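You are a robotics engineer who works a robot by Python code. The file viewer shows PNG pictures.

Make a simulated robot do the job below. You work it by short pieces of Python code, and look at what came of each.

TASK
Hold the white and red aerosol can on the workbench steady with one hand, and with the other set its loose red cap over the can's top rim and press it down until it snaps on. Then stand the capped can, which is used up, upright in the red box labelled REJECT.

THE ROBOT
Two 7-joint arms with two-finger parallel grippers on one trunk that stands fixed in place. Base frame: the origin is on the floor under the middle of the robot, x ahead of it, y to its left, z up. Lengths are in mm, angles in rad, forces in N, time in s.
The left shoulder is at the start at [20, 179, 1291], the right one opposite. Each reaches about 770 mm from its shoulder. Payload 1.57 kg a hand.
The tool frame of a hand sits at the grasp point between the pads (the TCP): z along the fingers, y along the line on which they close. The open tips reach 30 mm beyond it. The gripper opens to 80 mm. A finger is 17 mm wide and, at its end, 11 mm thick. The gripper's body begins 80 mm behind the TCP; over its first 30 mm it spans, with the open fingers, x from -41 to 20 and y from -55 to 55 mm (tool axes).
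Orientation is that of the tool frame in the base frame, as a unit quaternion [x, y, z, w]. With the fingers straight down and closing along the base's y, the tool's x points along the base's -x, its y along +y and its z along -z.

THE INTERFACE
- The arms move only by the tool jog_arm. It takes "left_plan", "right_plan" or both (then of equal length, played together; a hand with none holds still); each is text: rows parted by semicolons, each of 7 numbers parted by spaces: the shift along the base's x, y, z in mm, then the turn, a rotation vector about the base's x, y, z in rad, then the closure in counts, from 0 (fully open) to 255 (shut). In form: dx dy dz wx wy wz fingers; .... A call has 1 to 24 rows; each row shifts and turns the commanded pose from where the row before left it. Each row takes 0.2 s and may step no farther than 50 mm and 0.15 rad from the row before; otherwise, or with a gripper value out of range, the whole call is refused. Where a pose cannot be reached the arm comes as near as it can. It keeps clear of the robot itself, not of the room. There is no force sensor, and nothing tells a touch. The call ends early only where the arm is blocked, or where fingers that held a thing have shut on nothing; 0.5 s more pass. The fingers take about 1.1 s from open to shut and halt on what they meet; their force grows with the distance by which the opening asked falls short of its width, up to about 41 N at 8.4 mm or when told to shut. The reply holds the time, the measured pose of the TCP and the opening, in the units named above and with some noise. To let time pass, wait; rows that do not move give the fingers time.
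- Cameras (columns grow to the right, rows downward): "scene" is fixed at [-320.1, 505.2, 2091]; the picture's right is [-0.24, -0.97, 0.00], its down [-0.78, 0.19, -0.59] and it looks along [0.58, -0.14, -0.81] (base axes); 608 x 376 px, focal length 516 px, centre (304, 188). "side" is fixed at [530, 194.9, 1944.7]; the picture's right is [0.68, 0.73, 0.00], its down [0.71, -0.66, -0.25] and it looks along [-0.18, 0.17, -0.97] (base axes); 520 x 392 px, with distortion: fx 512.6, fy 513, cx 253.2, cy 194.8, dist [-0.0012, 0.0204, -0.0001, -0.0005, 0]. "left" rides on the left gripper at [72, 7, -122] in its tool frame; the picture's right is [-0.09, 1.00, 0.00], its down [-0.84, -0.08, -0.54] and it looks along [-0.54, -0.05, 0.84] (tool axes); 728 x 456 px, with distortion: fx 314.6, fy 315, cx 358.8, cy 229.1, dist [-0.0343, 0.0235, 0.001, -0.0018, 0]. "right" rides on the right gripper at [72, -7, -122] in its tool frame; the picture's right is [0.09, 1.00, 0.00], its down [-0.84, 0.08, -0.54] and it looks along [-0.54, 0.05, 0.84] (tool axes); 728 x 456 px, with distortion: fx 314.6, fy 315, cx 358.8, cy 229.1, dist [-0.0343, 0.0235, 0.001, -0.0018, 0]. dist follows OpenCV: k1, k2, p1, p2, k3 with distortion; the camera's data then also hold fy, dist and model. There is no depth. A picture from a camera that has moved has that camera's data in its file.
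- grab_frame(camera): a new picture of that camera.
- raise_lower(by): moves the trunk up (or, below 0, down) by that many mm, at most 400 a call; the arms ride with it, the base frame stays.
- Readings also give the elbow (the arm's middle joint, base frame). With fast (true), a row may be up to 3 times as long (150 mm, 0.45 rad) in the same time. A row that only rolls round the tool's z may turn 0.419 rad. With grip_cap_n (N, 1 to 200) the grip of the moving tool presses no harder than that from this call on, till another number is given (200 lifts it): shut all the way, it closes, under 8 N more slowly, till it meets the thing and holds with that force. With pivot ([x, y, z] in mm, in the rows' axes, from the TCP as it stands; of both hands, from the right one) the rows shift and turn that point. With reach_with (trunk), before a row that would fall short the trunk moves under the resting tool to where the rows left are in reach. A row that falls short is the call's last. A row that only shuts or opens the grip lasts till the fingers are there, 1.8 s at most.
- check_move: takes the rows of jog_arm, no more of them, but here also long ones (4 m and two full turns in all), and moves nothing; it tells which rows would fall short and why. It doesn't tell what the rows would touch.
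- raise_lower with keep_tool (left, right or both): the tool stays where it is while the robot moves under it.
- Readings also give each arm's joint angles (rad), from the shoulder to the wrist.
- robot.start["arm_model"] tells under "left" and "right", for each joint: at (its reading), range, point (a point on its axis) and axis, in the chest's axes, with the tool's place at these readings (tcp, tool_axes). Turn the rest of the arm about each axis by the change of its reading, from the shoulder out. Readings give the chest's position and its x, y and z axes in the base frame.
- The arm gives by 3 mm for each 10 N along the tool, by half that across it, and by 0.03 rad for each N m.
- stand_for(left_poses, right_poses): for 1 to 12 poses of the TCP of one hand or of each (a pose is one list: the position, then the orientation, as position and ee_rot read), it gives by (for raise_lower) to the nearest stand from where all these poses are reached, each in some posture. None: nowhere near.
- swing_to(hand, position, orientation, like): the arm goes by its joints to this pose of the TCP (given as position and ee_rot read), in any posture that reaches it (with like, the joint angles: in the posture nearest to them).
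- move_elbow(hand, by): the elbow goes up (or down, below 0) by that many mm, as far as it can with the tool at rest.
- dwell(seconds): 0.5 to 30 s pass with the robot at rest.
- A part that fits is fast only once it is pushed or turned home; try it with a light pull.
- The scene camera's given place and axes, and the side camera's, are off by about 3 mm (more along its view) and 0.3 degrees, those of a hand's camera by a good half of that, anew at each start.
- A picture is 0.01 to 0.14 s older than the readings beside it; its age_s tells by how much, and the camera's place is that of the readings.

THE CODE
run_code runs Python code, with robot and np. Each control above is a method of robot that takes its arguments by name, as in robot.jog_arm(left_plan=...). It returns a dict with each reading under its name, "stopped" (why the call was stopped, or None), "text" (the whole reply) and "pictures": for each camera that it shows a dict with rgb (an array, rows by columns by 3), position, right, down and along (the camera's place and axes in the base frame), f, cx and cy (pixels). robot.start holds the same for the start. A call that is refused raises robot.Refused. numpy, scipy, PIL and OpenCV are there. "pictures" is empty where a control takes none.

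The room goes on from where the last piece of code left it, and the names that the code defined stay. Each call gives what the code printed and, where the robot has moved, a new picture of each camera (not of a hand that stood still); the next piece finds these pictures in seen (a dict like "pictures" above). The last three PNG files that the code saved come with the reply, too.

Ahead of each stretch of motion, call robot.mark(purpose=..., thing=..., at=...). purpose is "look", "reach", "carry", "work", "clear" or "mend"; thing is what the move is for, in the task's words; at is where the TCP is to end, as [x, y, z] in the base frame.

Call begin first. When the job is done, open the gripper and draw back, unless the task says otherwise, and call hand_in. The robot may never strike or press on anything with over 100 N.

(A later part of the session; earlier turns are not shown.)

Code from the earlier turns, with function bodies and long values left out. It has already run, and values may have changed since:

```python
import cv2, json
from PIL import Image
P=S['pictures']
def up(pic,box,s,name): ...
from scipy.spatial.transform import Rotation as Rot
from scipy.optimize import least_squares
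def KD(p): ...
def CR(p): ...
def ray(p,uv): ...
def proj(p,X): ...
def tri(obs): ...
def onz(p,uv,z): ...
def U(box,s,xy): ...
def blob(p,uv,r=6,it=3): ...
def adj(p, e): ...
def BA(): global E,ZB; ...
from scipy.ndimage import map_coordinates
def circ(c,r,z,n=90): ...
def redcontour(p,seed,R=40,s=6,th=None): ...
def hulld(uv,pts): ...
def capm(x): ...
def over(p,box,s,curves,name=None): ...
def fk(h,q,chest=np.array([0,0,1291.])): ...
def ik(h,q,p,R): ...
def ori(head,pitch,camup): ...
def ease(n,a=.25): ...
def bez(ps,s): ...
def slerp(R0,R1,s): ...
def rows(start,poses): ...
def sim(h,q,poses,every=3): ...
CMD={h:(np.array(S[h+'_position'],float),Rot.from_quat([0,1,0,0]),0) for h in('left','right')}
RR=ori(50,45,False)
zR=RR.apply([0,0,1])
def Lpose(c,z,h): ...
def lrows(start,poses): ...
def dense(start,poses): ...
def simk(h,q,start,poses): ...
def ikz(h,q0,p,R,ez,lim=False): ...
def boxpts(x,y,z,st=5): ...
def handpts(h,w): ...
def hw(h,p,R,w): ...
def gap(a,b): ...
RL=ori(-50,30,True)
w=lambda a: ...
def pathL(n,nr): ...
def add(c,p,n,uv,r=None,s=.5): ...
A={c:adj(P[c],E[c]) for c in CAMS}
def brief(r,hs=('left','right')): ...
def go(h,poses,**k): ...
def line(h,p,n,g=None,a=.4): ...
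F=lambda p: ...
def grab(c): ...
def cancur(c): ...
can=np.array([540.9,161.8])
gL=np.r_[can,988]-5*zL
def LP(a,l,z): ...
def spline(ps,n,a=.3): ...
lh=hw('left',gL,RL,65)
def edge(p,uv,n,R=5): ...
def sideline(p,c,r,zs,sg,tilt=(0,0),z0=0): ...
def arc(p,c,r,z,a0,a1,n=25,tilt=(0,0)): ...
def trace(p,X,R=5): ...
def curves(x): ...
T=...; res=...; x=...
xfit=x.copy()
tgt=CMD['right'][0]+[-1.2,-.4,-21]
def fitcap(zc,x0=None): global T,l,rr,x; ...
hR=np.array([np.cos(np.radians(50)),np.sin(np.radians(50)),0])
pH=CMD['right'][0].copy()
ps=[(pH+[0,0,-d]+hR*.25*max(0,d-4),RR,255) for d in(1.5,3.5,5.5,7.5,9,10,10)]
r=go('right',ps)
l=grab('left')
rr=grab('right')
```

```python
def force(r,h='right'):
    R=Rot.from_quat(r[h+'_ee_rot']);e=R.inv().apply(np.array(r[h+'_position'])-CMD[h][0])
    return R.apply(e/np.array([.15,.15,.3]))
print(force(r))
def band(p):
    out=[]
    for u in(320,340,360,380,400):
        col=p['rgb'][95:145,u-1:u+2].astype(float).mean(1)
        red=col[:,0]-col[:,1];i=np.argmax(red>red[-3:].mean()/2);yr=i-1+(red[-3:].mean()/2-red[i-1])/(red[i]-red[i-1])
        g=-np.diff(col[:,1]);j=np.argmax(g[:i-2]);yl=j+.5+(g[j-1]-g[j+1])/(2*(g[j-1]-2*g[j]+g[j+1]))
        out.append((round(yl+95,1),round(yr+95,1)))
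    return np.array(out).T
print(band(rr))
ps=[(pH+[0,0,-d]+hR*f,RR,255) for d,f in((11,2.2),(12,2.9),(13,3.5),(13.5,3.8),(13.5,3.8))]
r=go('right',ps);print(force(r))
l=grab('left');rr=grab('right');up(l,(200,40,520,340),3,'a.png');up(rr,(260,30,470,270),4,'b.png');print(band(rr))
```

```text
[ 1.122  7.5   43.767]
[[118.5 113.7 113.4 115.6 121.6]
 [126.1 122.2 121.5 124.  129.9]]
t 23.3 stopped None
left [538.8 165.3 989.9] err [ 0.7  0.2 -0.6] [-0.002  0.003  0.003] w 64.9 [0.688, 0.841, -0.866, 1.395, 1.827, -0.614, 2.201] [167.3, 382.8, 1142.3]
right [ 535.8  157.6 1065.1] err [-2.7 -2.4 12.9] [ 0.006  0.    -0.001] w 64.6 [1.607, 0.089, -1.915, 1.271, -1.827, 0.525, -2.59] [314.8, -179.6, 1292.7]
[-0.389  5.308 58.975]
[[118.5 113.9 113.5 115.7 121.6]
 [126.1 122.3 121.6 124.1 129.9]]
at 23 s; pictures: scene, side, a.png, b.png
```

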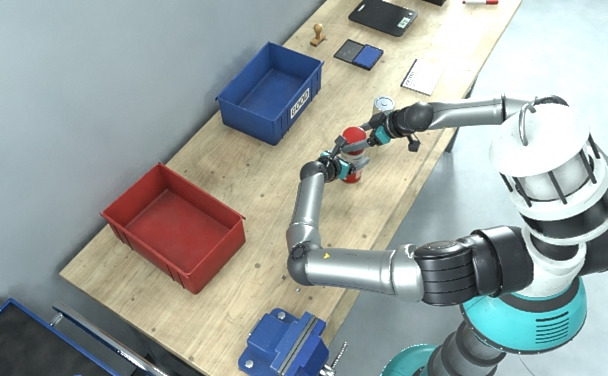

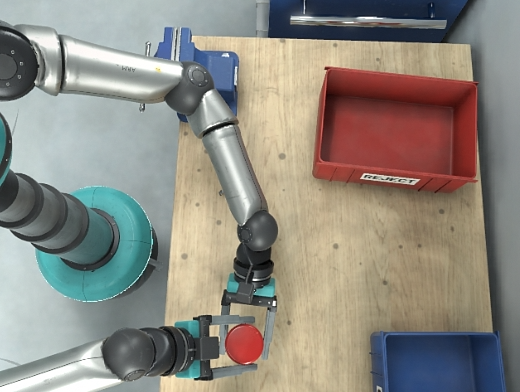

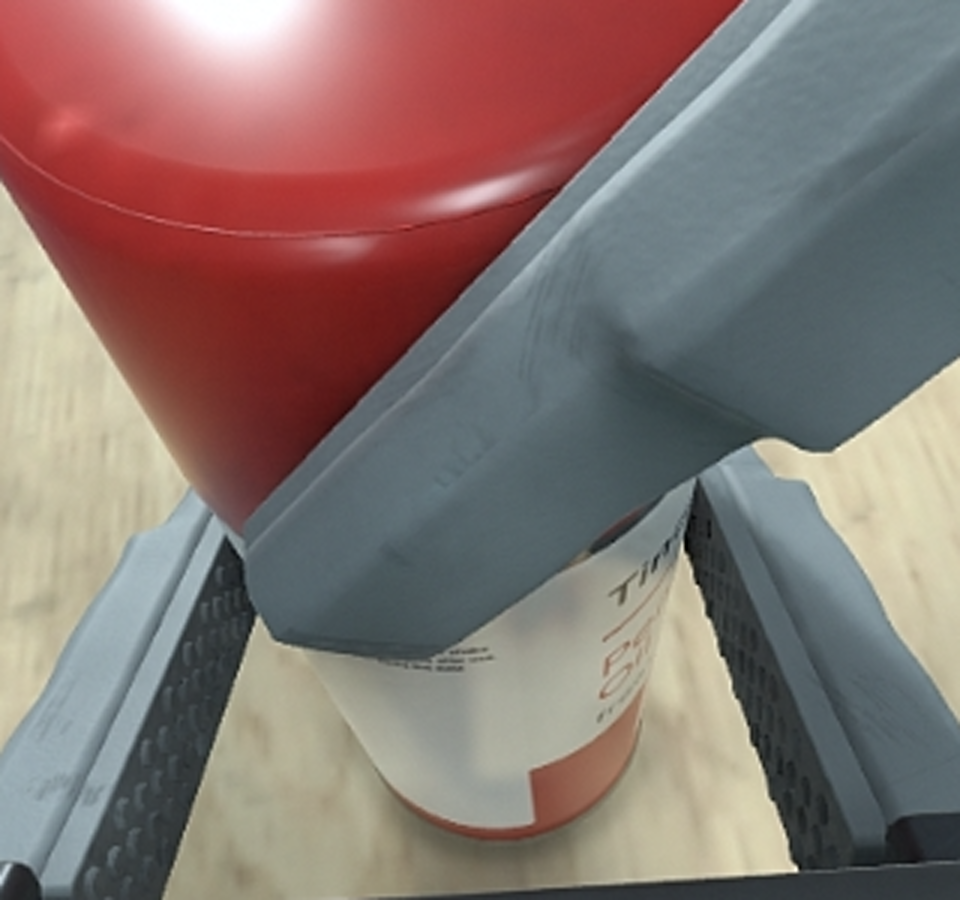

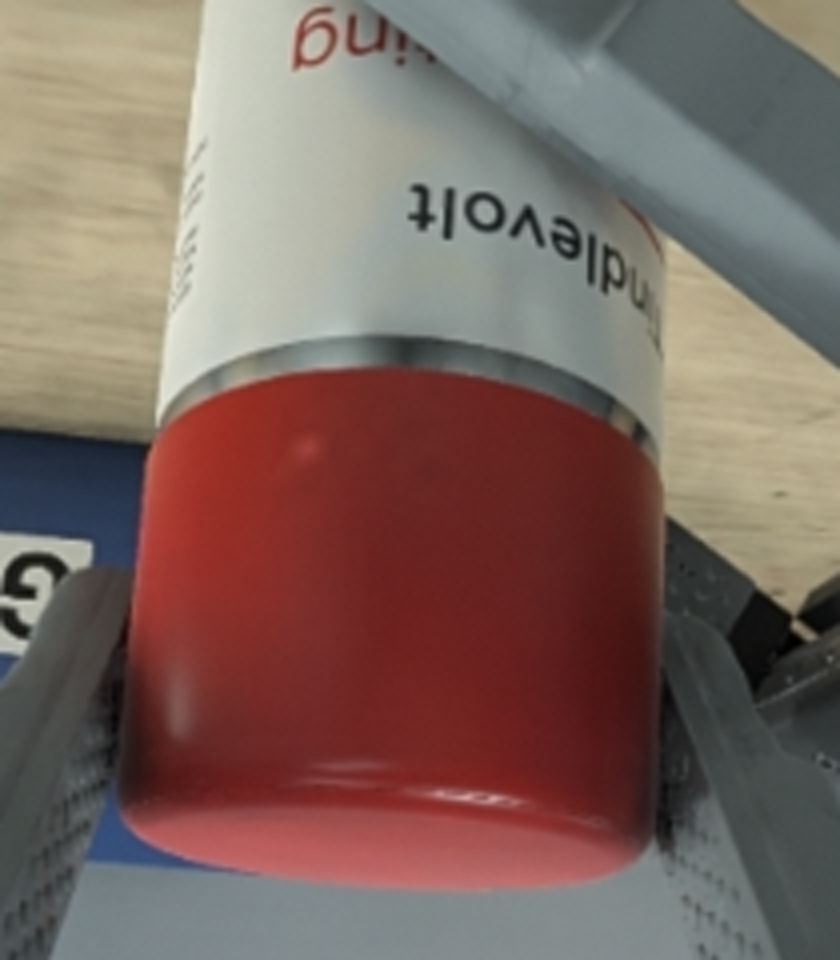

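```python
ps=[(pH+[0,0,-d]+hR*f,RR,255) for d,f in((11,2.9),(7,1.6),(3,.4),(0,-.3),(-1.5,-.7),(-2.7,-1),(-2.7,-1))]
robot.mark(purpose="work",thing="red cap, light pull to check it",at=F(ps[-1][0]))
r=go('right',ps);print(force(r),force(r,'left'))
l=grab('left');rr=grab('right');up(l,(200,40,520,340),3,'a.png');up(rr,(260,30,470,270),4,'b.png');print(band(rr))
```

```text
t 24.8 stopped None
left [537.3 163.2 992. ] err [-0.8 -1.9  1.5] [-0.002  0.001  0.001] w 64.9 [0.686, 0.848, -0.871, 1.415, 1.817, -0.607, 2.215] [167.1, 380.2, 1141.2]
right [ 536.3  155.5 1065.8] err [ 0.9 -0.8 -2.6] [ 0.     0.    -0.005] w 64.5 [1.616, 0.103, -1.916, 1.299, -1.852, 0.529, -2.559] [315.2, -180.8, 1295.3]
[  3.151  -8.534 -12.856] [ -5.572 -12.628  10.114]
[[118.4 113.7 113.4 115.6 121.6]
 [126.  122.3 121.5 124.1 129.9]]
at 25 s; pictures: scene, side, a.png, b.png
```

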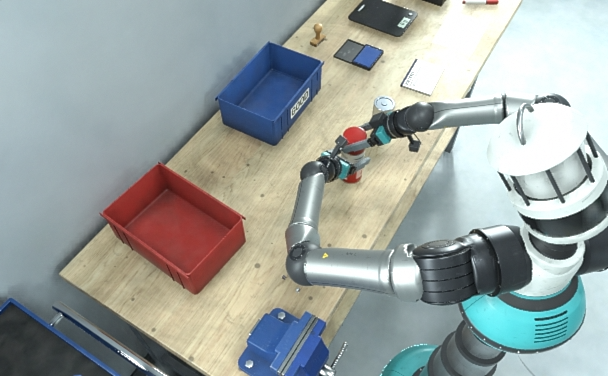

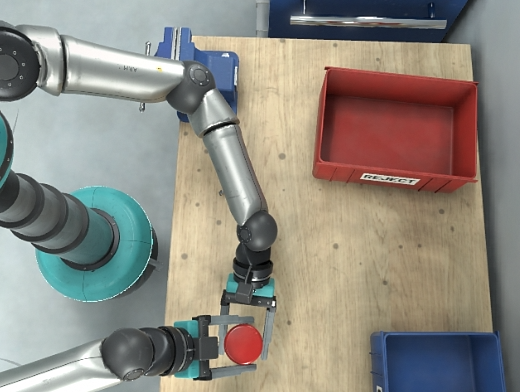

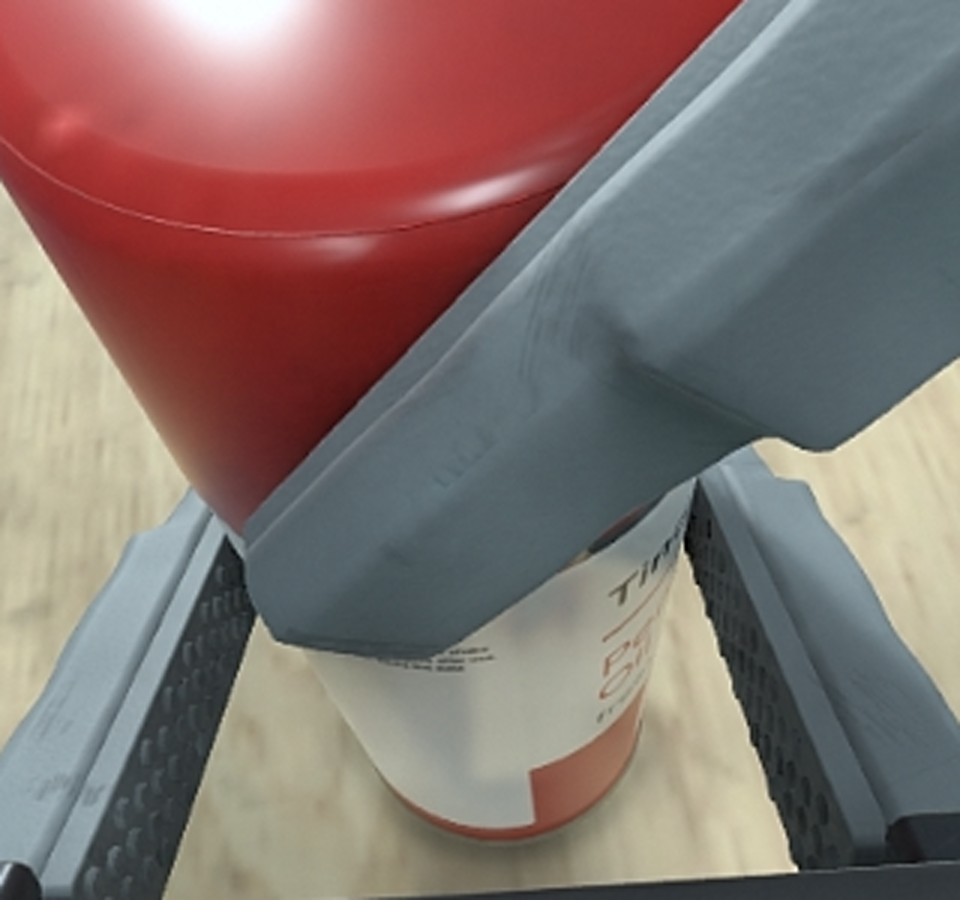

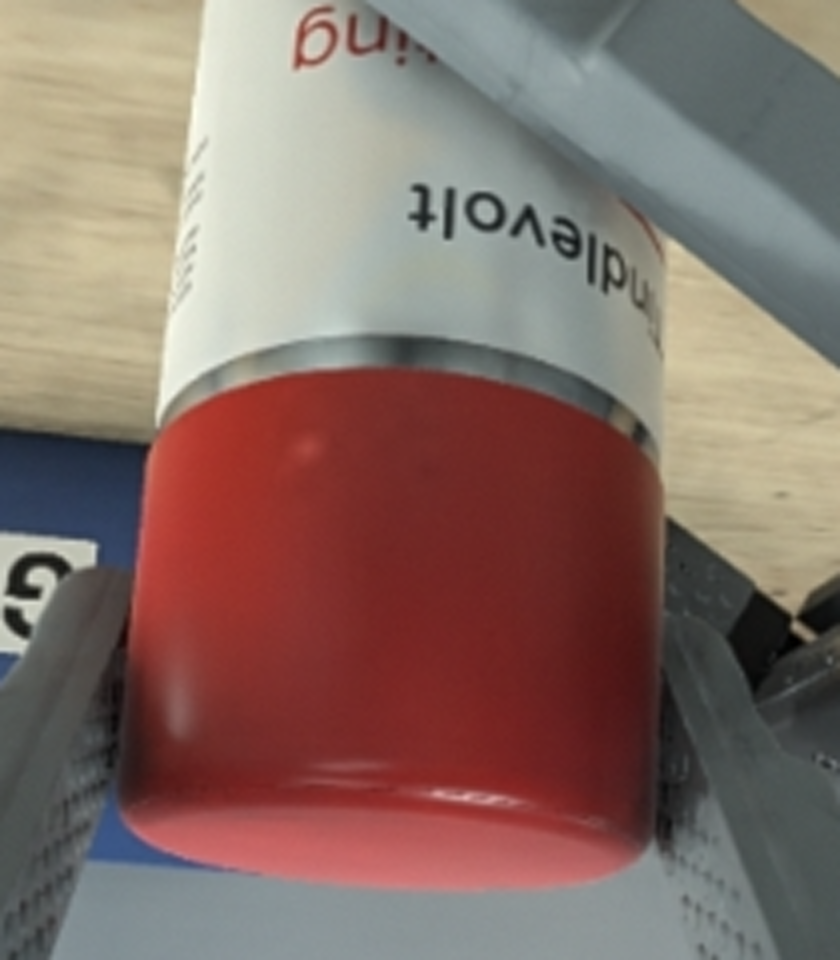

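```python
pN=pH+[0,0,-.5]
pB=pN-105*zR-45*hR
ps=[(pN,RR,255),(pN,RR,0)]+[(bez([pN,pN-70*zR,pB],s),RR,0) for s in ease(8,.45)]
print([gap(lh,hw('right',p,RR,80))[0] for p,_,_ in ps])
t=robot.check_move(right_plan=rows(CMD['right'],ps))['text'];print(t)
assert t.startswith('every')
robot.mark(purpose="clear",thing="red cap",at=F(pB))
r=go('right',ps)
l=grab('left');rr=grab('right');sd=grab('side');sc=grab('scene')
up(sd,(300,55,490,205),6,'a.png');up(sc,(90,150,260,305),6,'b.png');up(P['left'],(420,0,700,265),4,'c.png')
```

```text
[np.float64(8.4), np.float64(8.4), np.float64(9.6), np.float64(13.5), np.float64(23.5), np.float64(34.0), np.float64(45.2), np.float64(64.1), np.float64(79.0), np.float64(84.6)]
every row is in reach
t 27.4 stopped None
left [537.4 164.6 989.6] err [-0.7 -0.5 -0.9] [0.001 0.    0.   ] w 64.9 [0.686, 0.848, -0.869, 1.412, 1.819, -0.607, 2.21] [164.3, 382.0, 1139.7]
right [ 459.5   66.2 1140.4] err [0.1 0.5 1. ] [ 0.003 -0.    -0.005] w 80.1 [1.827, 0.51, -1.881, 1.923, -1.983, 0.679, -2.325] [280.1, -297.4, 1349.3]
at 27 s; pictures: scene, right, side, a.png, b.png, c.png
```

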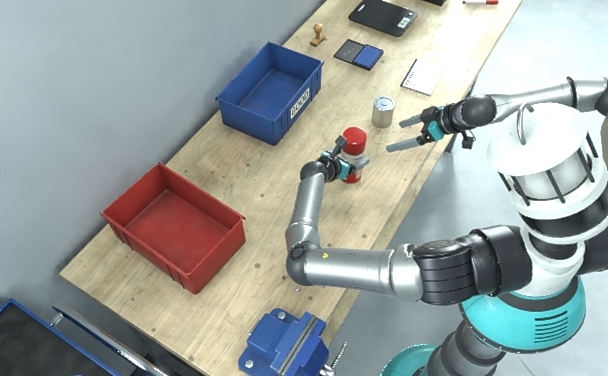

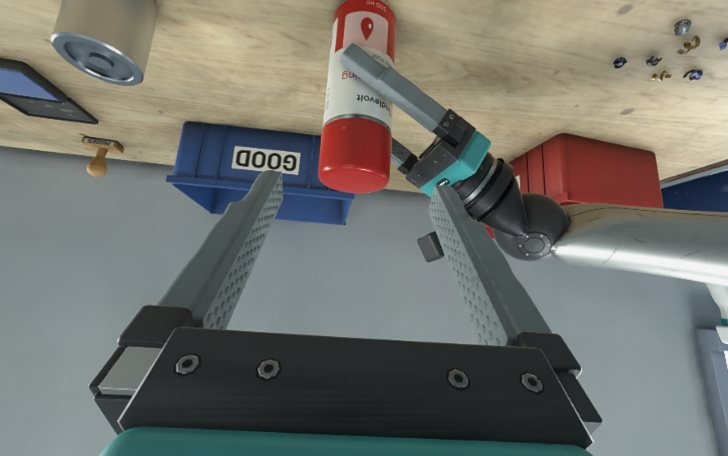

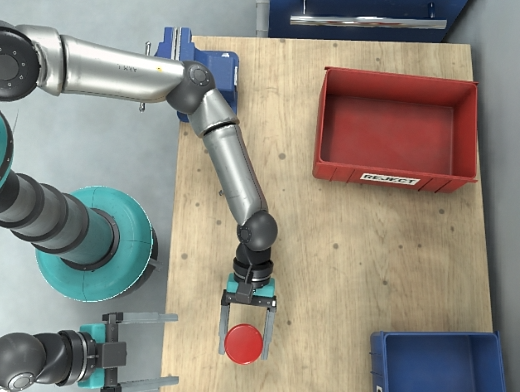

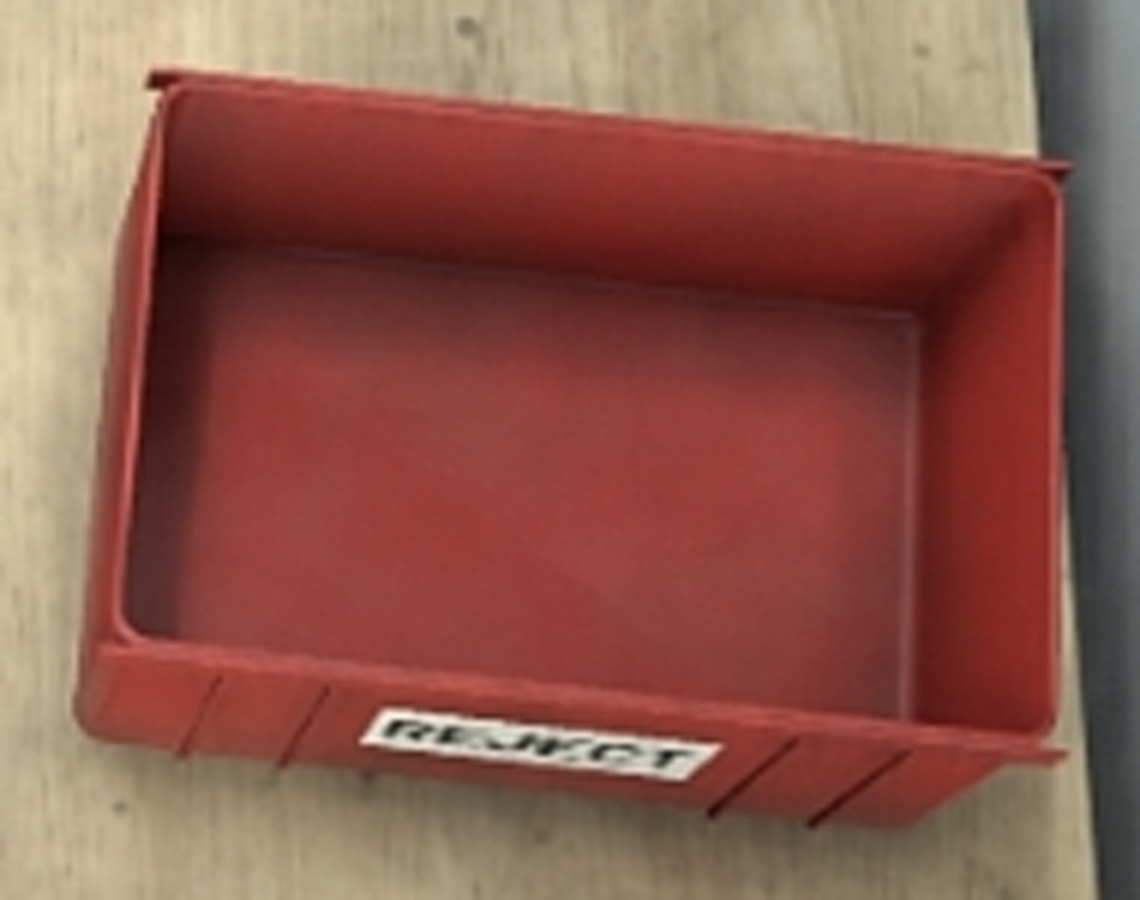

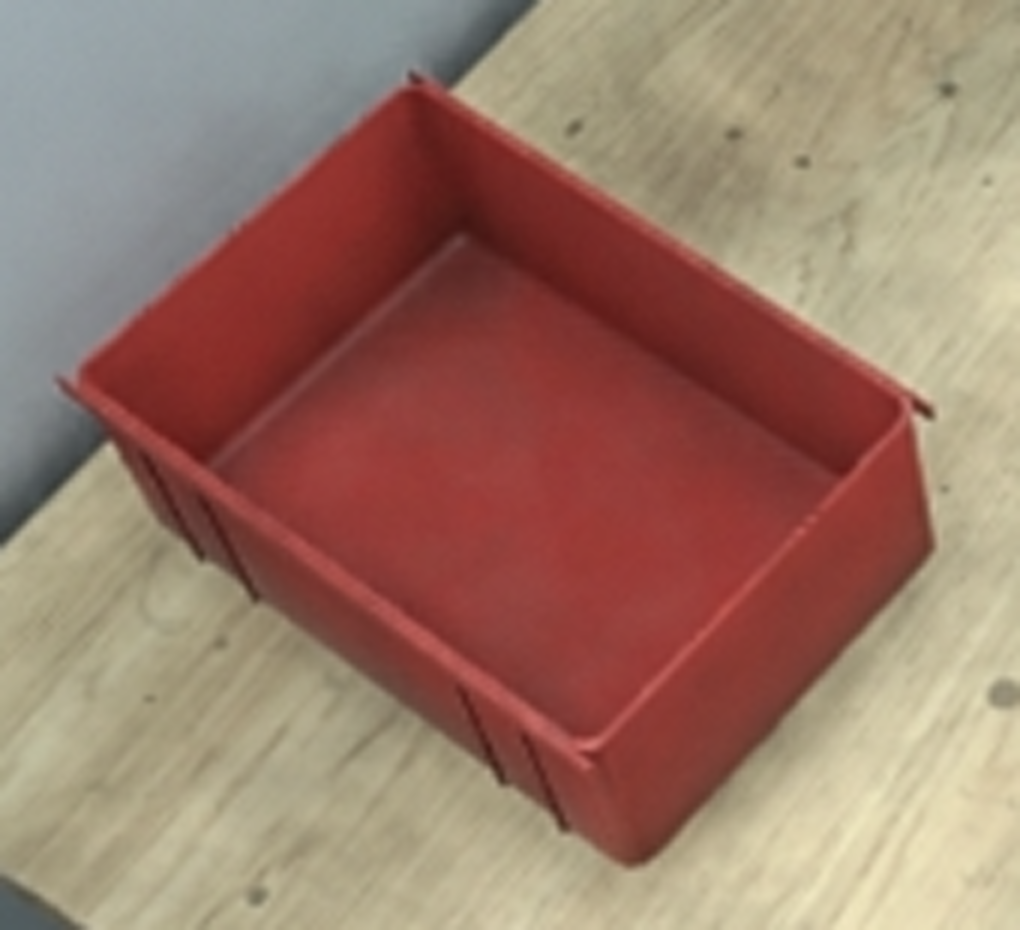

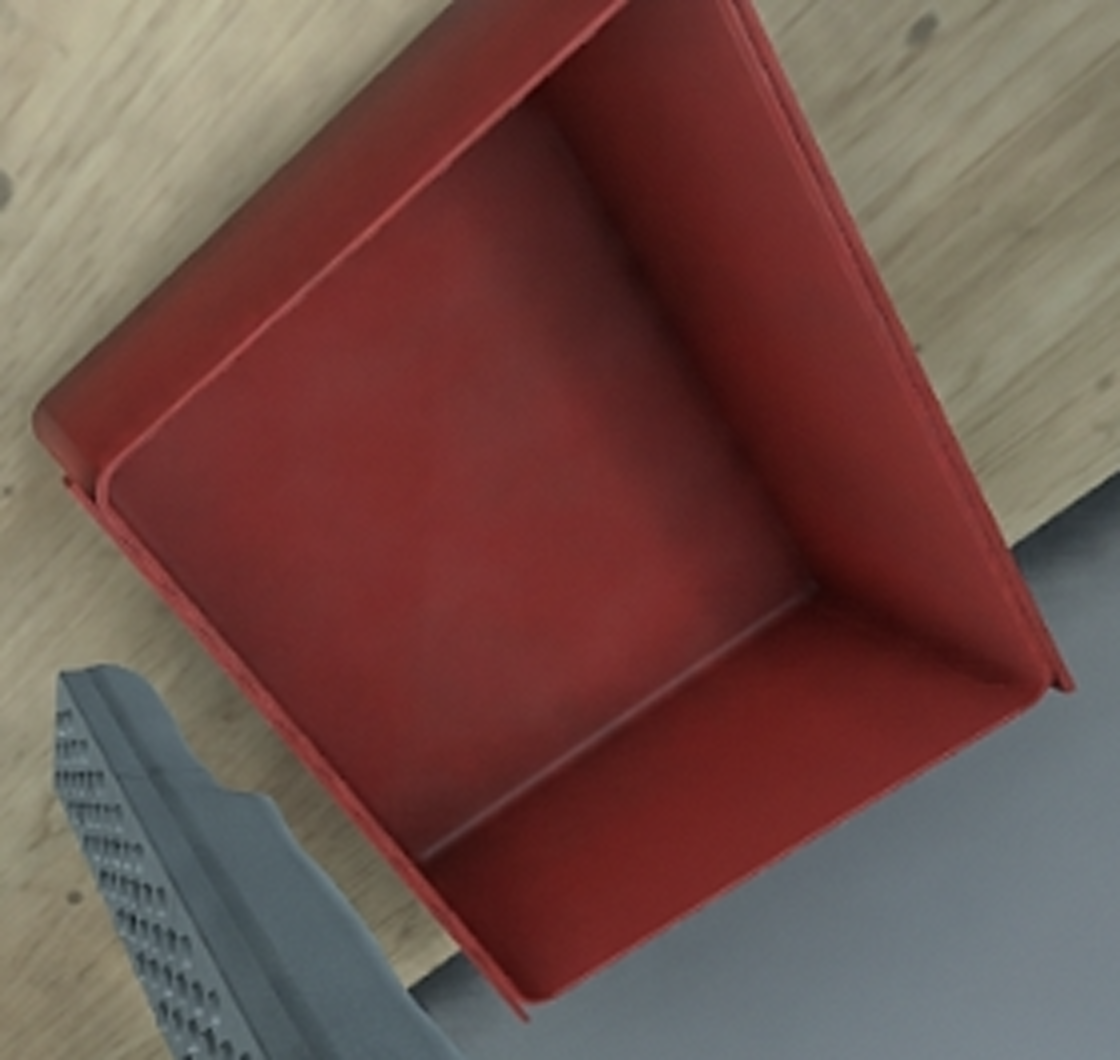

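```python
a_=lambda q:(sd,U((300,55),6,q));b_=lambda q:(sc,U((90,150),6,q));c_=lambda q:(A['left'],U((420,0),4,q))
cs=[tri(o) for o in([a_((112,637)),b_((912,402)),c_((92,488))],[a_((1052,742)),b_((412,80)),c_((532,1006))],[a_((1059,178)),b_((73,374)),c_((1052,692))],[a_((164,84)),b_((591,753))])]
for c in cs:print(c)
print('floor corner',tri([a_((922,316)),c_((820,592))]))
BC=np.array([c[0] for c in cs]);bc0=BC.mean(0);ax=(BC[1]+BC[2]-BC[0]-BC[3])/2;print(bc0,np.linalg.norm(ax),np.degrees(np.arctan2(ax[1],ax[0])));ax[2]=0;ax/=np.linalg.norm(ax);ay=np.array([-ax[1],ax[0],0])
boxp=np.concatenate([np.c_[np.linspace(BC[i][:2],BC[(i+1)%4][:2],80),np.full(80,z)] for i in range(4) for z in np.linspace(900,1018,25)])
# check the hand model against the right camera's side view
over(rr,(300,0,728,300),3,[hw('left',gL,RL,65)[::3]],'a.png')
def seg(a,b,pts):
    t=np.clip((pts-a)@(b-a)/((b-a)@(b-a)),0,1);return np.linalg.norm(pts-(a+t[:,None]*(b-a)),axis=1).min()
for hb in(20,25,30):
  for da,dl in((20,-10),(35,-10),(50,-10)):
    c=(bc0+da*ax+dl*ay)[:2];R_=ori(hb,30,True);p=np.r_[c,991]-5*R_.apply([0,0,1])
    q,e,pts=ikz('left',np.array([.4,.7,0,1.3,1.5,-.7,2.2]),p,R_,1145)
    print(hb,da,c.round(0),gap(boxp,hw('left',p,R_,80)),round(seg(pts[3],pts[5],boxp)-45),q.round(2),pts[3].round(0),round(e,1))
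```

```text
(array([ 393.887,  490.436, 1016.255]), [array([ 0.6, -0.4]), array([0.6, 0.2]), array([0. , 0.4])])
(array([ 618.633,  680.907, 1013.367]), [array([-0.4, -0.2]), array([-0.4,  0.1]), array([-0.6,  0.6])])
(array([ 493.66 ,  829.099, 1013.484]), [array([-0.1, -0. ]), array([-0.1, -0.1]), array([-0.2, -0. ])])
(array([ 268.216,  638.302, 1012.898]), [array([-0.2,  0.1]), array([-0.2, -0. ])])
floor corner (array([491.696, 823.629, 909.102]), [array([ 0.1, -0.2]), array([-0.3,  0.1])])
[ 443.599  659.686 1014.001] 294.9754484649805 40.26140507277657
20 20 [465. 665.] (np.float64(22.9), array([ 312.,  602., 1039.])) 36 [ 0.29  0.98  0.09  0.81  1.44 -0.51  2.47] [  94.  422. 1145.] 0.0
20 35 [477. 675.] (np.float64(26.9), array([ 372.,  696., 1032.])) 36 [ 0.49  0.88  0.27  0.62  1.28 -0.62  2.27] [ 130.  408. 1145.] 0.0
20 50 [488. 684.] (np.float64(26.9), array([ 383.,  706., 1032.])) 39 [ 0.82  0.83  0.61  0.27  0.97 -0.67  1.93] [ 170.  405. 1182.] 1.3
25 20 [465. 665.] (np.float64(21.0), array([ 325.,  592., 1035.])) 36 [ 0.24  1.    0.04  0.91  4.36  0.43 -0.32] [  85.  424. 1145.] 0.0
25 35 [477. 675.] (np.float64(28.6), array([ 323.,  596., 1043.])) 36 [ 0.4   0.94  0.07  0.75 -1.89  0.48  5.76] [ 112.  415. 1145.] 0.0
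25 50 [488. 684.] (np.float64(31.0), array([533., 649., 986.])) 37 [ 0.69  0.74  0.68  0.53  0.78 -0.66  2.2 ] [ 167.  388. 1148.] 0.0
30 20 [465. 665.] (np.float64(19.6), array([ 331.,  580., 1035.])) 37 [ 0.22  1.01 -0.    0.97  4.06  0.41  0.07] [  82.  425. 1145.] 0.0
30 35 [477. 675.] (np.float64(27.3), array([ 331.,  583., 1043.])) 35 [ 0.36  0.96 -0.02  0.83  4.15  0.42 -0.14] [ 105.  418. 1145.] 0.0
30 50 [488. 684.] (np.float64(32.3), array([536., 653., 986.])) 37 [ 0.53  0.87  0.13  0.65  1.01 -0.47  2.7 ] [ 138.  404. 1145.] 0.0
at 27 s; pictures: a.png
```

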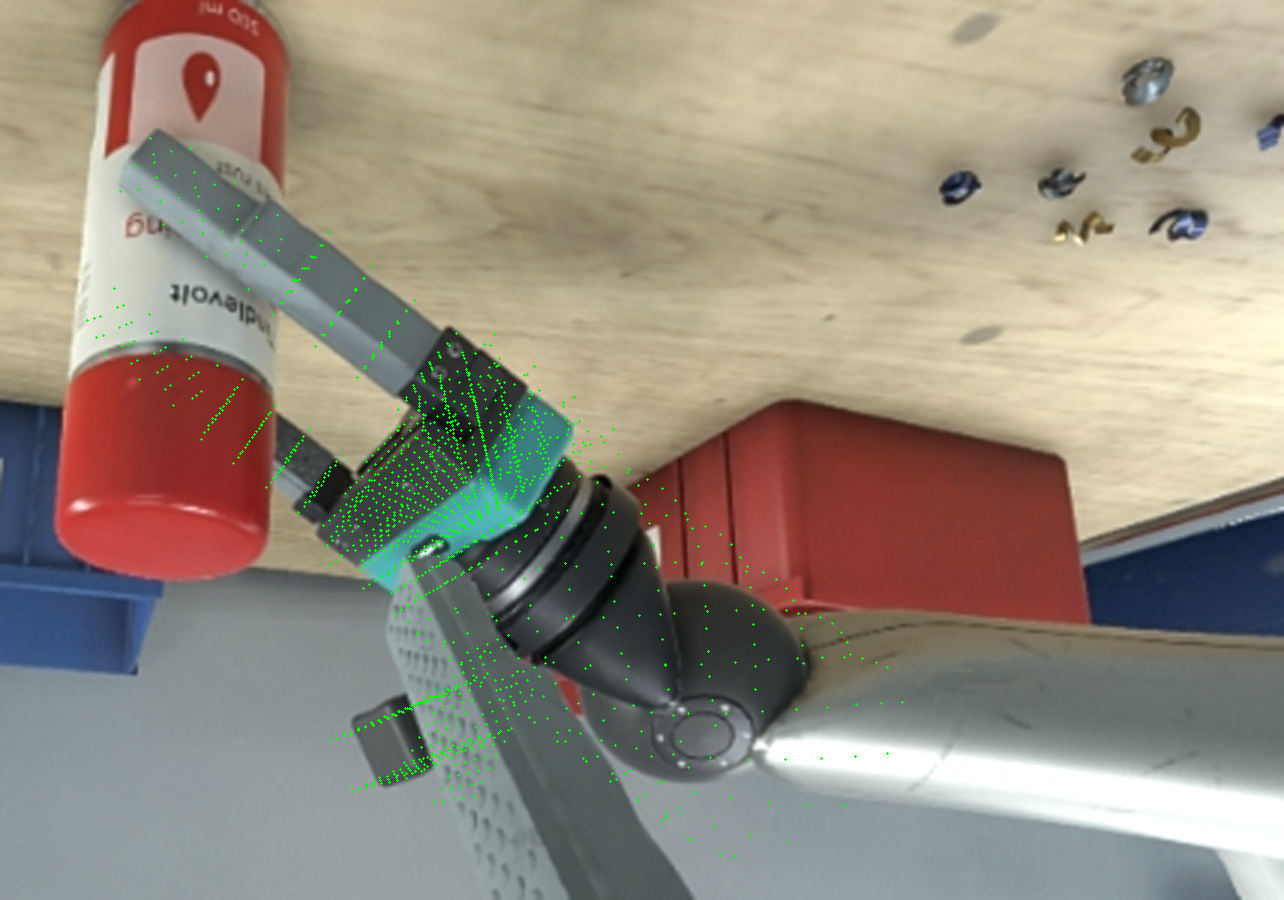

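```python
bx=(bc0+22*ax-12*ay)[:2];HB=20
RB=ori(HB,30,True);zB=RB.apply([0,0,1])
xs,ss=spline([np.r_[can,988],np.r_[can+[-2,8],1030],[522,290,1105],[492,480,1137],np.r_[bx+[3,-30],1132],np.r_[bx,1085],np.r_[bx,1015]],24,.2)
pl=[]
for x_,s in zip(xs,ss):
    u=np.clip((s-.02)/.85,0,1);u=.5*u+.5*(3*u*u-2*u**3)
    R_=ori(-50+(HB+50)*u,30,True);pl.append((x_-5*R_.apply([0,0,1]),R_,255))
q=np.array(r['left_joint angles'])
for x_,(p,R_,_) in zip(xs,pl):
    cp=np.concatenate([circ(x_,32.5,x_[2]+dz,40) for dz in np.arange(-88,88,6)])
    q,e,pts=ik('left',q,p,R_)
    print(x_.round(0),gap(boxp,cp)[0],gap(boxp,hw('left',p,R_,65))[0],q.round(2),'%.3f'%e,pts[3].round(0))
print(robot.check_move(left_plan=rows(CMD['left'],pl))['text'])
print(robot.check_move(left_plan=lrows(CMD['left'],pl[2:]+[(np.r_[bx,988]-5*zB,RB,255),(np.r_[bx,1100]-120*zB,RB,255)]))['text'])
```

```text
[541. 162. 994.] 327.2 150.3 [ 0.69  0.86 -0.87  1.42  1.81 -0.61  2.23] 0.000 [ 166.  385. 1144.]
[ 540.  164. 1010.] 324.9 157.8 [ 0.72  0.89 -0.88  1.47  1.79 -0.61  2.3 ] 0.000 [ 165.  392. 1152.]
[ 539.  170. 1031.] 319.1 169.0 [ 0.75  0.94 -0.9   1.54  1.74 -0.6   2.41] 0.000 [ 161.  402. 1164.]
[ 536.  185. 1051.] 305.0 177.9 [ 0.77  1.01 -0.9   1.61  1.7  -0.58  2.53] 0.000 [ 154.  414. 1178.]
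[ 533.  211. 1071.] 280.0 181.7 [ 0.77  1.09 -0.88  1.66  1.69 -0.57  2.61] 0.000 [ 140.  427. 1193.]
[ 529.  243. 1088.] 249.6 178.8 [ 0.76  1.18 -0.86  1.69  1.7  -0.56  2.66] 0.000 [ 125.  440. 1208.]
[ 524.  275. 1100.] 219.0 170.3 [ 0.75  1.26 -0.84  1.71  1.71 -0.53  2.7 ] 0.000 [ 109.  450. 1223.]
[ 520.  305. 1109.] 191.4 159.9 [ 0.73  1.33 -0.83  1.73  1.7  -0.5   2.77] 0.000 [  94.  457. 1237.]
[ 515.  336. 1117.] 164.4 149.9 [ 0.72  1.4  -0.83  1.74  1.68 -0.46  2.84] 0.000 [  81.  463. 1250.]
[ 510.  367. 1124.] 137.9 139.0 [ 0.71  1.46 -0.84  1.74  1.66 -0.42  2.92] 0.000 [  68.  466. 1264.]
[ 505.  399. 1130.] 111.6 130.9 [ 0.71  1.52 -0.85  1.73  1.64 -0.39  2.97] 0.026 [  58.  469. 1276.]
[ 499.  431. 1134.] 85.9 126.7 [ 0.7   1.56 -0.86  1.7   1.6  -0.37  2.97] 0.104 [  49.  470. 1285.]
[ 494.  463. 1137.] 61.6 119.4 [ 0.7   1.6  -0.87  1.67  1.57 -0.34  2.97] 0.179 [  43.  471. 1292.]
[ 490.  495. 1137.] 40.3 105.4 [ 0.72  1.62 -0.91  1.62  1.53 -0.33  2.97] 0.240 [  39.  471. 1295.]
[ 485.  530. 1137.] 30.6 98.8 [ 0.74  1.62 -0.94  1.56  1.54 -0.32  2.97] 0.247 [  38.  471. 1296.]
[ 480.  565. 1136.] 29.9 100.1 [ 0.72  1.62 -0.93  1.47  1.59 -0.32  2.97] 0.212 [  39.  471. 1295.]
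[ 476.  598. 1135.] 28.6 97.0 [ 0.7   1.6  -0.9   1.37  1.64 -0.33  2.97] 0.159 [  43.  471. 1291.]
[ 472.  626. 1133.] 33.8 95.2 [ 0.7   1.57 -0.89  1.28  1.67 -0.35  2.97] 0.116 [  48.  470. 1286.]
[ 470.  649. 1122.] 42.7 87.4 [ 0.76  1.53 -0.94  1.18  1.71 -0.34  2.97] 0.060 [  56.  469. 1277.]
[ 468.  665. 1088.] 52.4 63.1 [ 0.71  1.46 -0.95  1.07  1.87 -0.29  2.86] 0.000 [  68.  466. 1261.]
[ 468.  665. 1060.] 52.6 44.3 [ 0.65  1.41 -0.94  1.01  2.   -0.24  2.71] 0.000 [  74.  463. 1247.]
[ 468.  665. 1037.] 52.6 37.2 [ 0.58  1.36 -0.88  0.95  2.11 -0.22  2.57] 0.000 [  80.  459. 1232.]
[ 468.  665. 1021.] 52.6 35.3 [ 0.53  1.31 -0.82  0.91  2.17 -0.22  2.46] 0.000 [  85.  456. 1220.]
[ 468.  665. 1015.] 52.6 35.2 [ 0.52  1.29 -0.79  0.89  2.19 -0.23  2.42] 0.000 [  86.  454. 1215.]
every row is in reach
every row is in reach
at 27 s; pictures: scene, side
```

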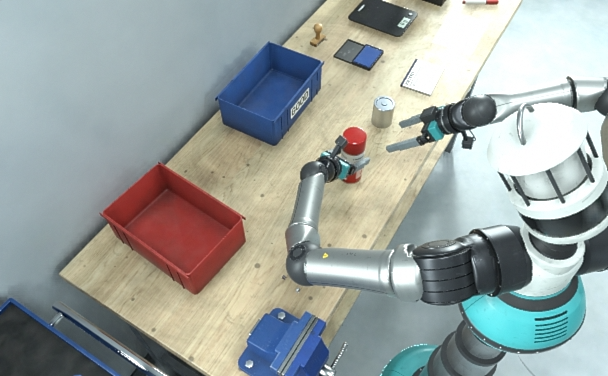

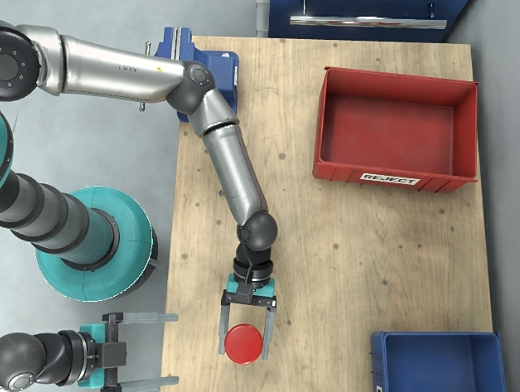

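```python
best=None
for s0,s1 in((.1,.87),(.18,.87),(.25,.87),(.18,.92),(.25,.9)):
    pl=[]
    for x_,s in zip(xs,ss):
        u=np.clip((s-s0)/(s1-s0),0,1);u=.6*u+.4*(3*u*u-2*u**3)
        R_=ori(-50+(HB+50)*u,30,True);pl.append((x_-5*R_.apply([0,0,1]),R_,255))
    q=np.array(r['left_joint angles']);Q=[];em=0;ez=[]
    for p,R_,_ in pl:
        q,e,pts=ik('left',q,p,R_);Q.append(q);em=max(em,e);ez.append(pts[3][2])
    Q=np.array(Q);print(s0,s1,'%.3f'%em,Q.min(0),Q.max(0),min(ez),ez[-1],min(gap(boxp,hw('left',p,R_,65))[0] for p,R_,_ in pl))
    if best is None or Q[:,6].max()<best[0]: best=(Q[:,6].max(),pl,s0,s1)
pl=best[1];print(best[2:])
print(robot.check_move(left_plan=rows(CMD['left'],pl))['text'])
print(robot.check_move(left_plan=lrows(CMD['left'],pl[2:]+[(np.r_[bx,988]-5*zB,RB,255),(np.r_[bx,1100]-120*zB,RB,255)]))['text'])
```

```text
0.1 0.87 0.030 [ 0.455  0.857 -0.876  0.889  1.725 -0.671  2.228] [ 0.763  1.624 -0.674  1.669  2.072 -0.246  2.972] 1143.6086567938462 1209.3225602767297 35.2
0.18 0.87 0.015 [ 0.42   0.857 -0.876  0.889  1.73  -0.774  2.228] [ 0.768  1.619 -0.602  1.581  2.084 -0.263  2.972] 1143.6086567938462 1205.524304621832 35.2
0.25 0.87 0.000 [ 0.39   0.857 -0.876  0.889  1.735 -0.885  2.155] [ 0.768  1.608 -0.535  1.529  2.22  -0.28   2.97 ] 1143.6086567938462 1201.756288948192 35.2
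0.18 0.92 0.000 [ 0.43   0.857 -0.876  0.889  1.796 -0.777  2.228] [ 0.768  1.601 -0.623  1.549  2.191 -0.258  2.766] 1143.6086567938462 1206.6396656808126 35.2
0.25 0.9 0.000 [ 0.408  0.857 -0.876  0.889  1.796 -0.885  2.155] [ 0.768  1.592 -0.575  1.529  2.266 -0.27   2.825] 1143.6086567938462 1204.0389366320226 35.2
(0.18, 0.92)
every row is in reach
every row is in reach
at 27 s; pictures: scene, side
```

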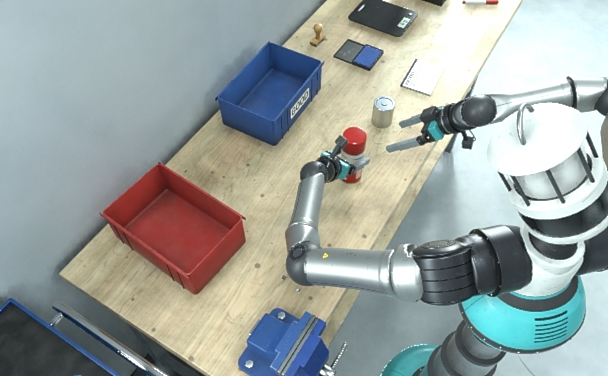

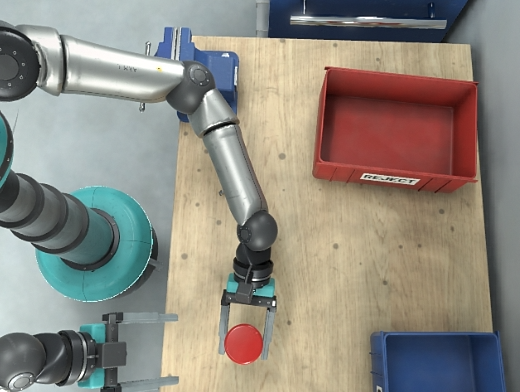

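```python
lbench=l
robot.mark(purpose="carry",thing="capped can, to the red box labelled REJECT",at=F(np.r_[bx,991]-5*zB))
r=go('left',pl)
l=grab('left');sd=grab('side');sc=grab('scene')
up(sd,(260,55,490,215),5,'a.png');up(sc,(90,140,300,305),6,'b.png')
def rect(z,ins): 
    hx,hy=147.5-ins,97-ins
    c=[bc0+a*hx*ax+b*hy*ay for a,b in((-1,-1),(1,-1),(1,1),(-1,1))]
    return np.concatenate([np.c_[np.linspace(c[i][:2],c[i+1][:2],40),np.full(40,z)] for i in range(3)])
over(l,(0,0,728,456),2,[rect(1014,0),rect(904,3)],'c.png');
```

```text
t 32.8 stopped None
left [ 464.6  663.9 1016.9] err [ 0.5  0.6 -0.6] [-0.002  0.     0.   ] w 64.9 [0.428, 1.262, -0.614, 0.885, 2.016, -0.264, 2.513] [85.5, 451.4, 1205.0]
right [ 459.3   66.3 1140.2] err [-0.1  0.6  0.8] [ 0.003 -0.    -0.005] w 80.1 [1.826, 0.51, -1.881, 1.923, -1.983, 0.679, -2.323] [280.1, -297.4, 1349.3]
at 33 s; pictures: scene, left, side, a.png, b.png, c.png
```

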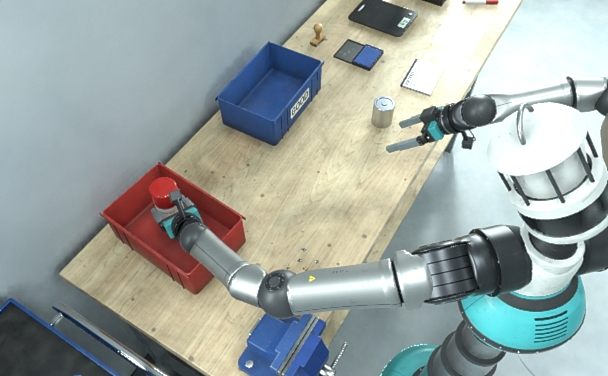

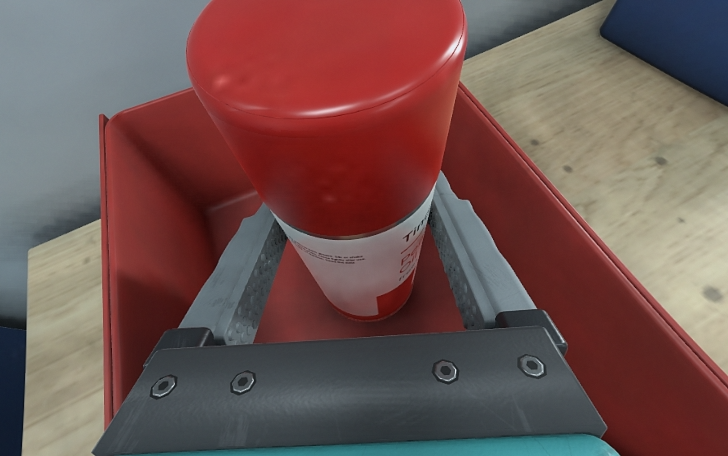

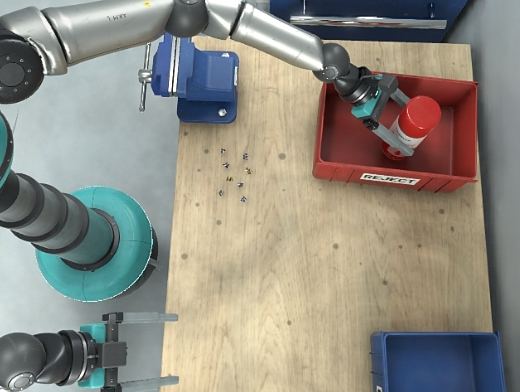

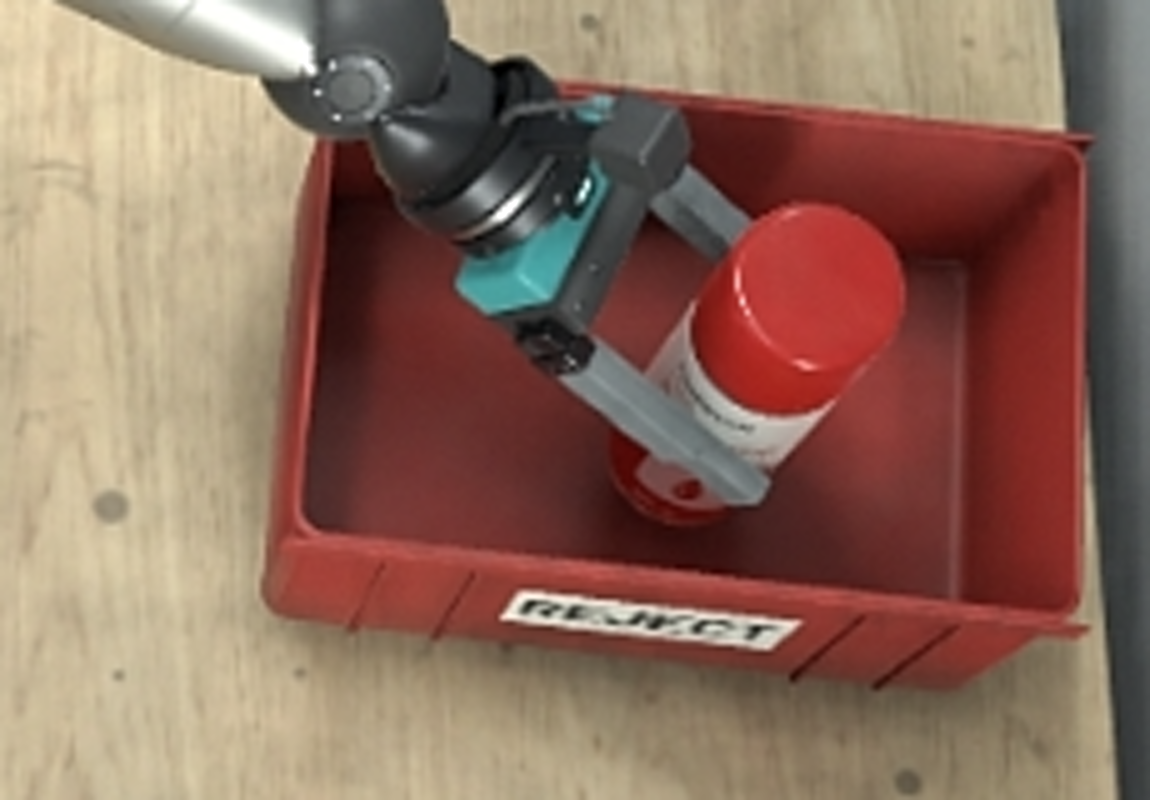

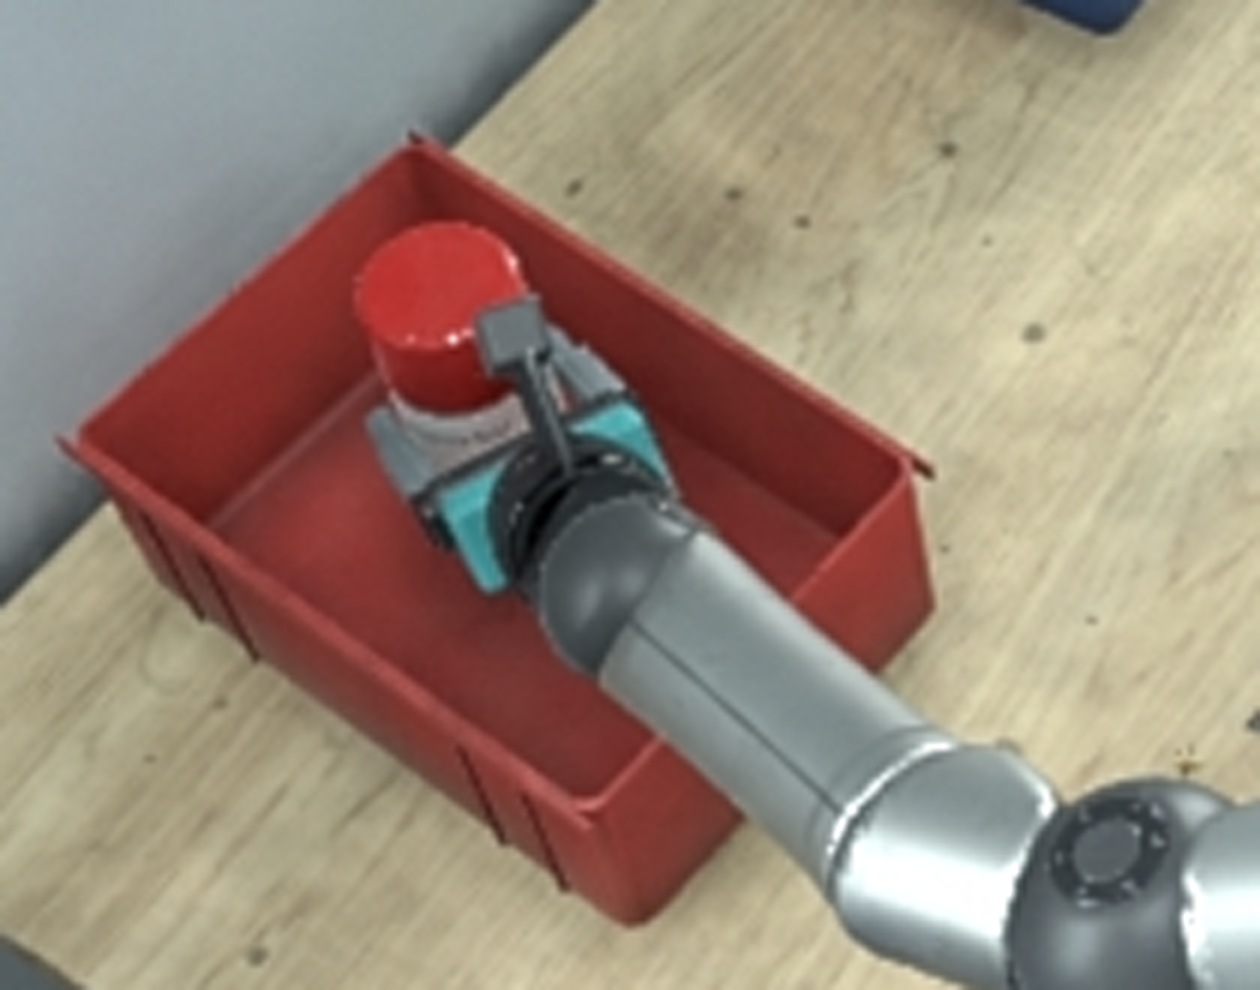

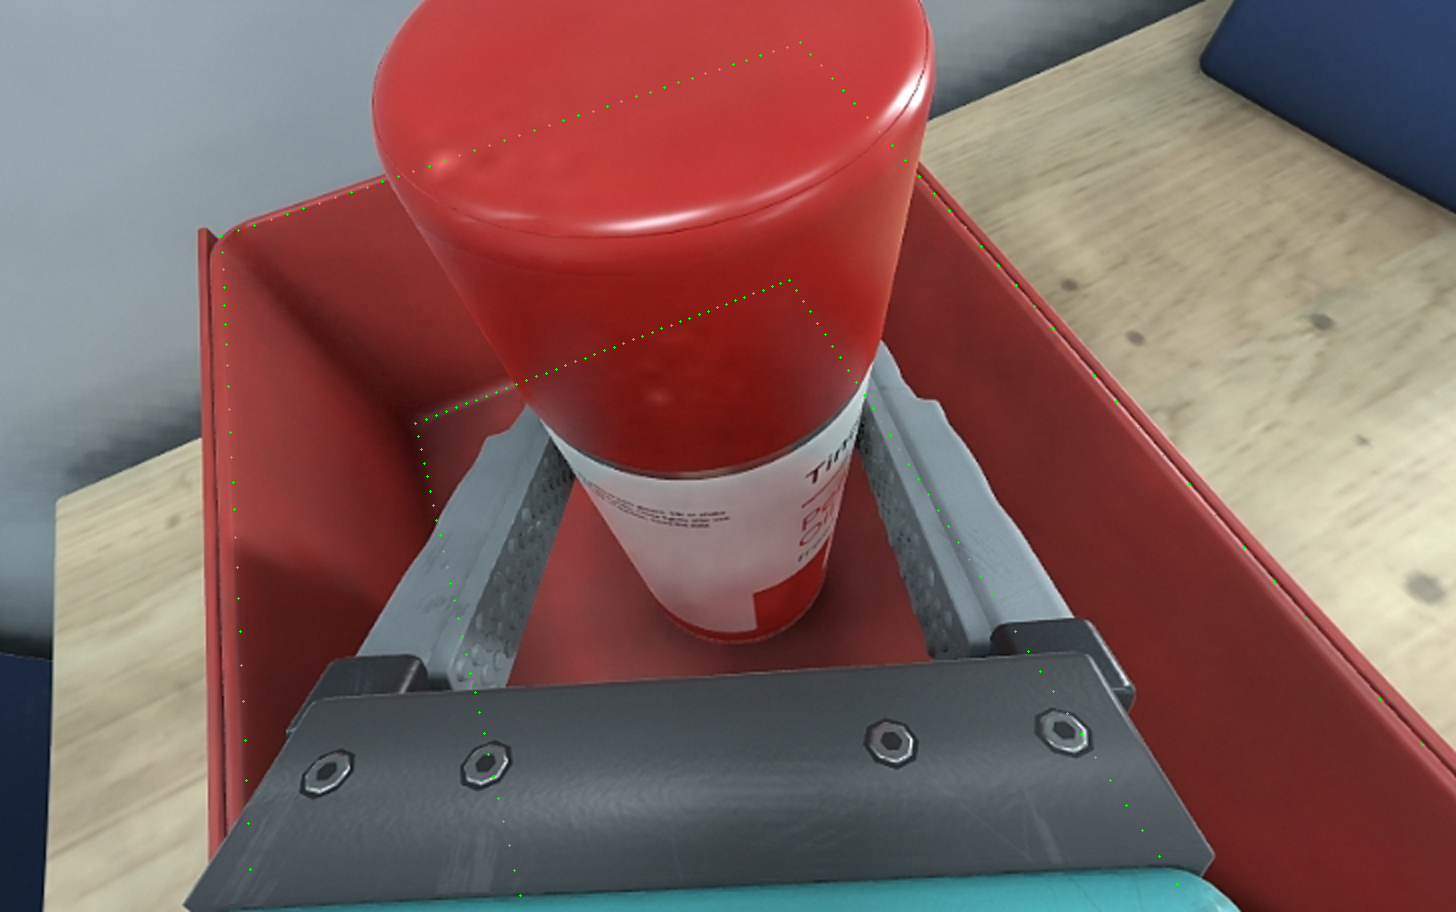

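```python
p0=CMD['left'][0].copy()
ps=[(np.r_[p0[:2],z],RB,255) for z in(1014,1008,1002,997.5,994.8,993.2,992)]
robot.mark(purpose="carry",thing="capped can, to the red box labelled REJECT",at=F(ps[-1][0]))
r=go('left',ps);print(force(r,'left'))
```

```text
t 34.3 stopped None
left [465.3 662.3 994.3] err [ 1.2 -1.   2.3] [ 0.001 -0.002  0.004] w 64.9 [0.414, 1.175, -0.527, 0.796, 2.053, -0.288, 2.365] [94.6, 441.6, 1185.3]
right [ 459.2   66.  1140.3] err [-0.2  0.3  0.9] [ 0.003 -0.    -0.005] w 80.1 [1.826, 0.51, -1.881, 1.923, -1.983, 0.679, -2.323] [280.1, -297.4, 1349.3]
[ 9.364 -6.001 14.606]
at 34 s; pictures: scene, left, side
```

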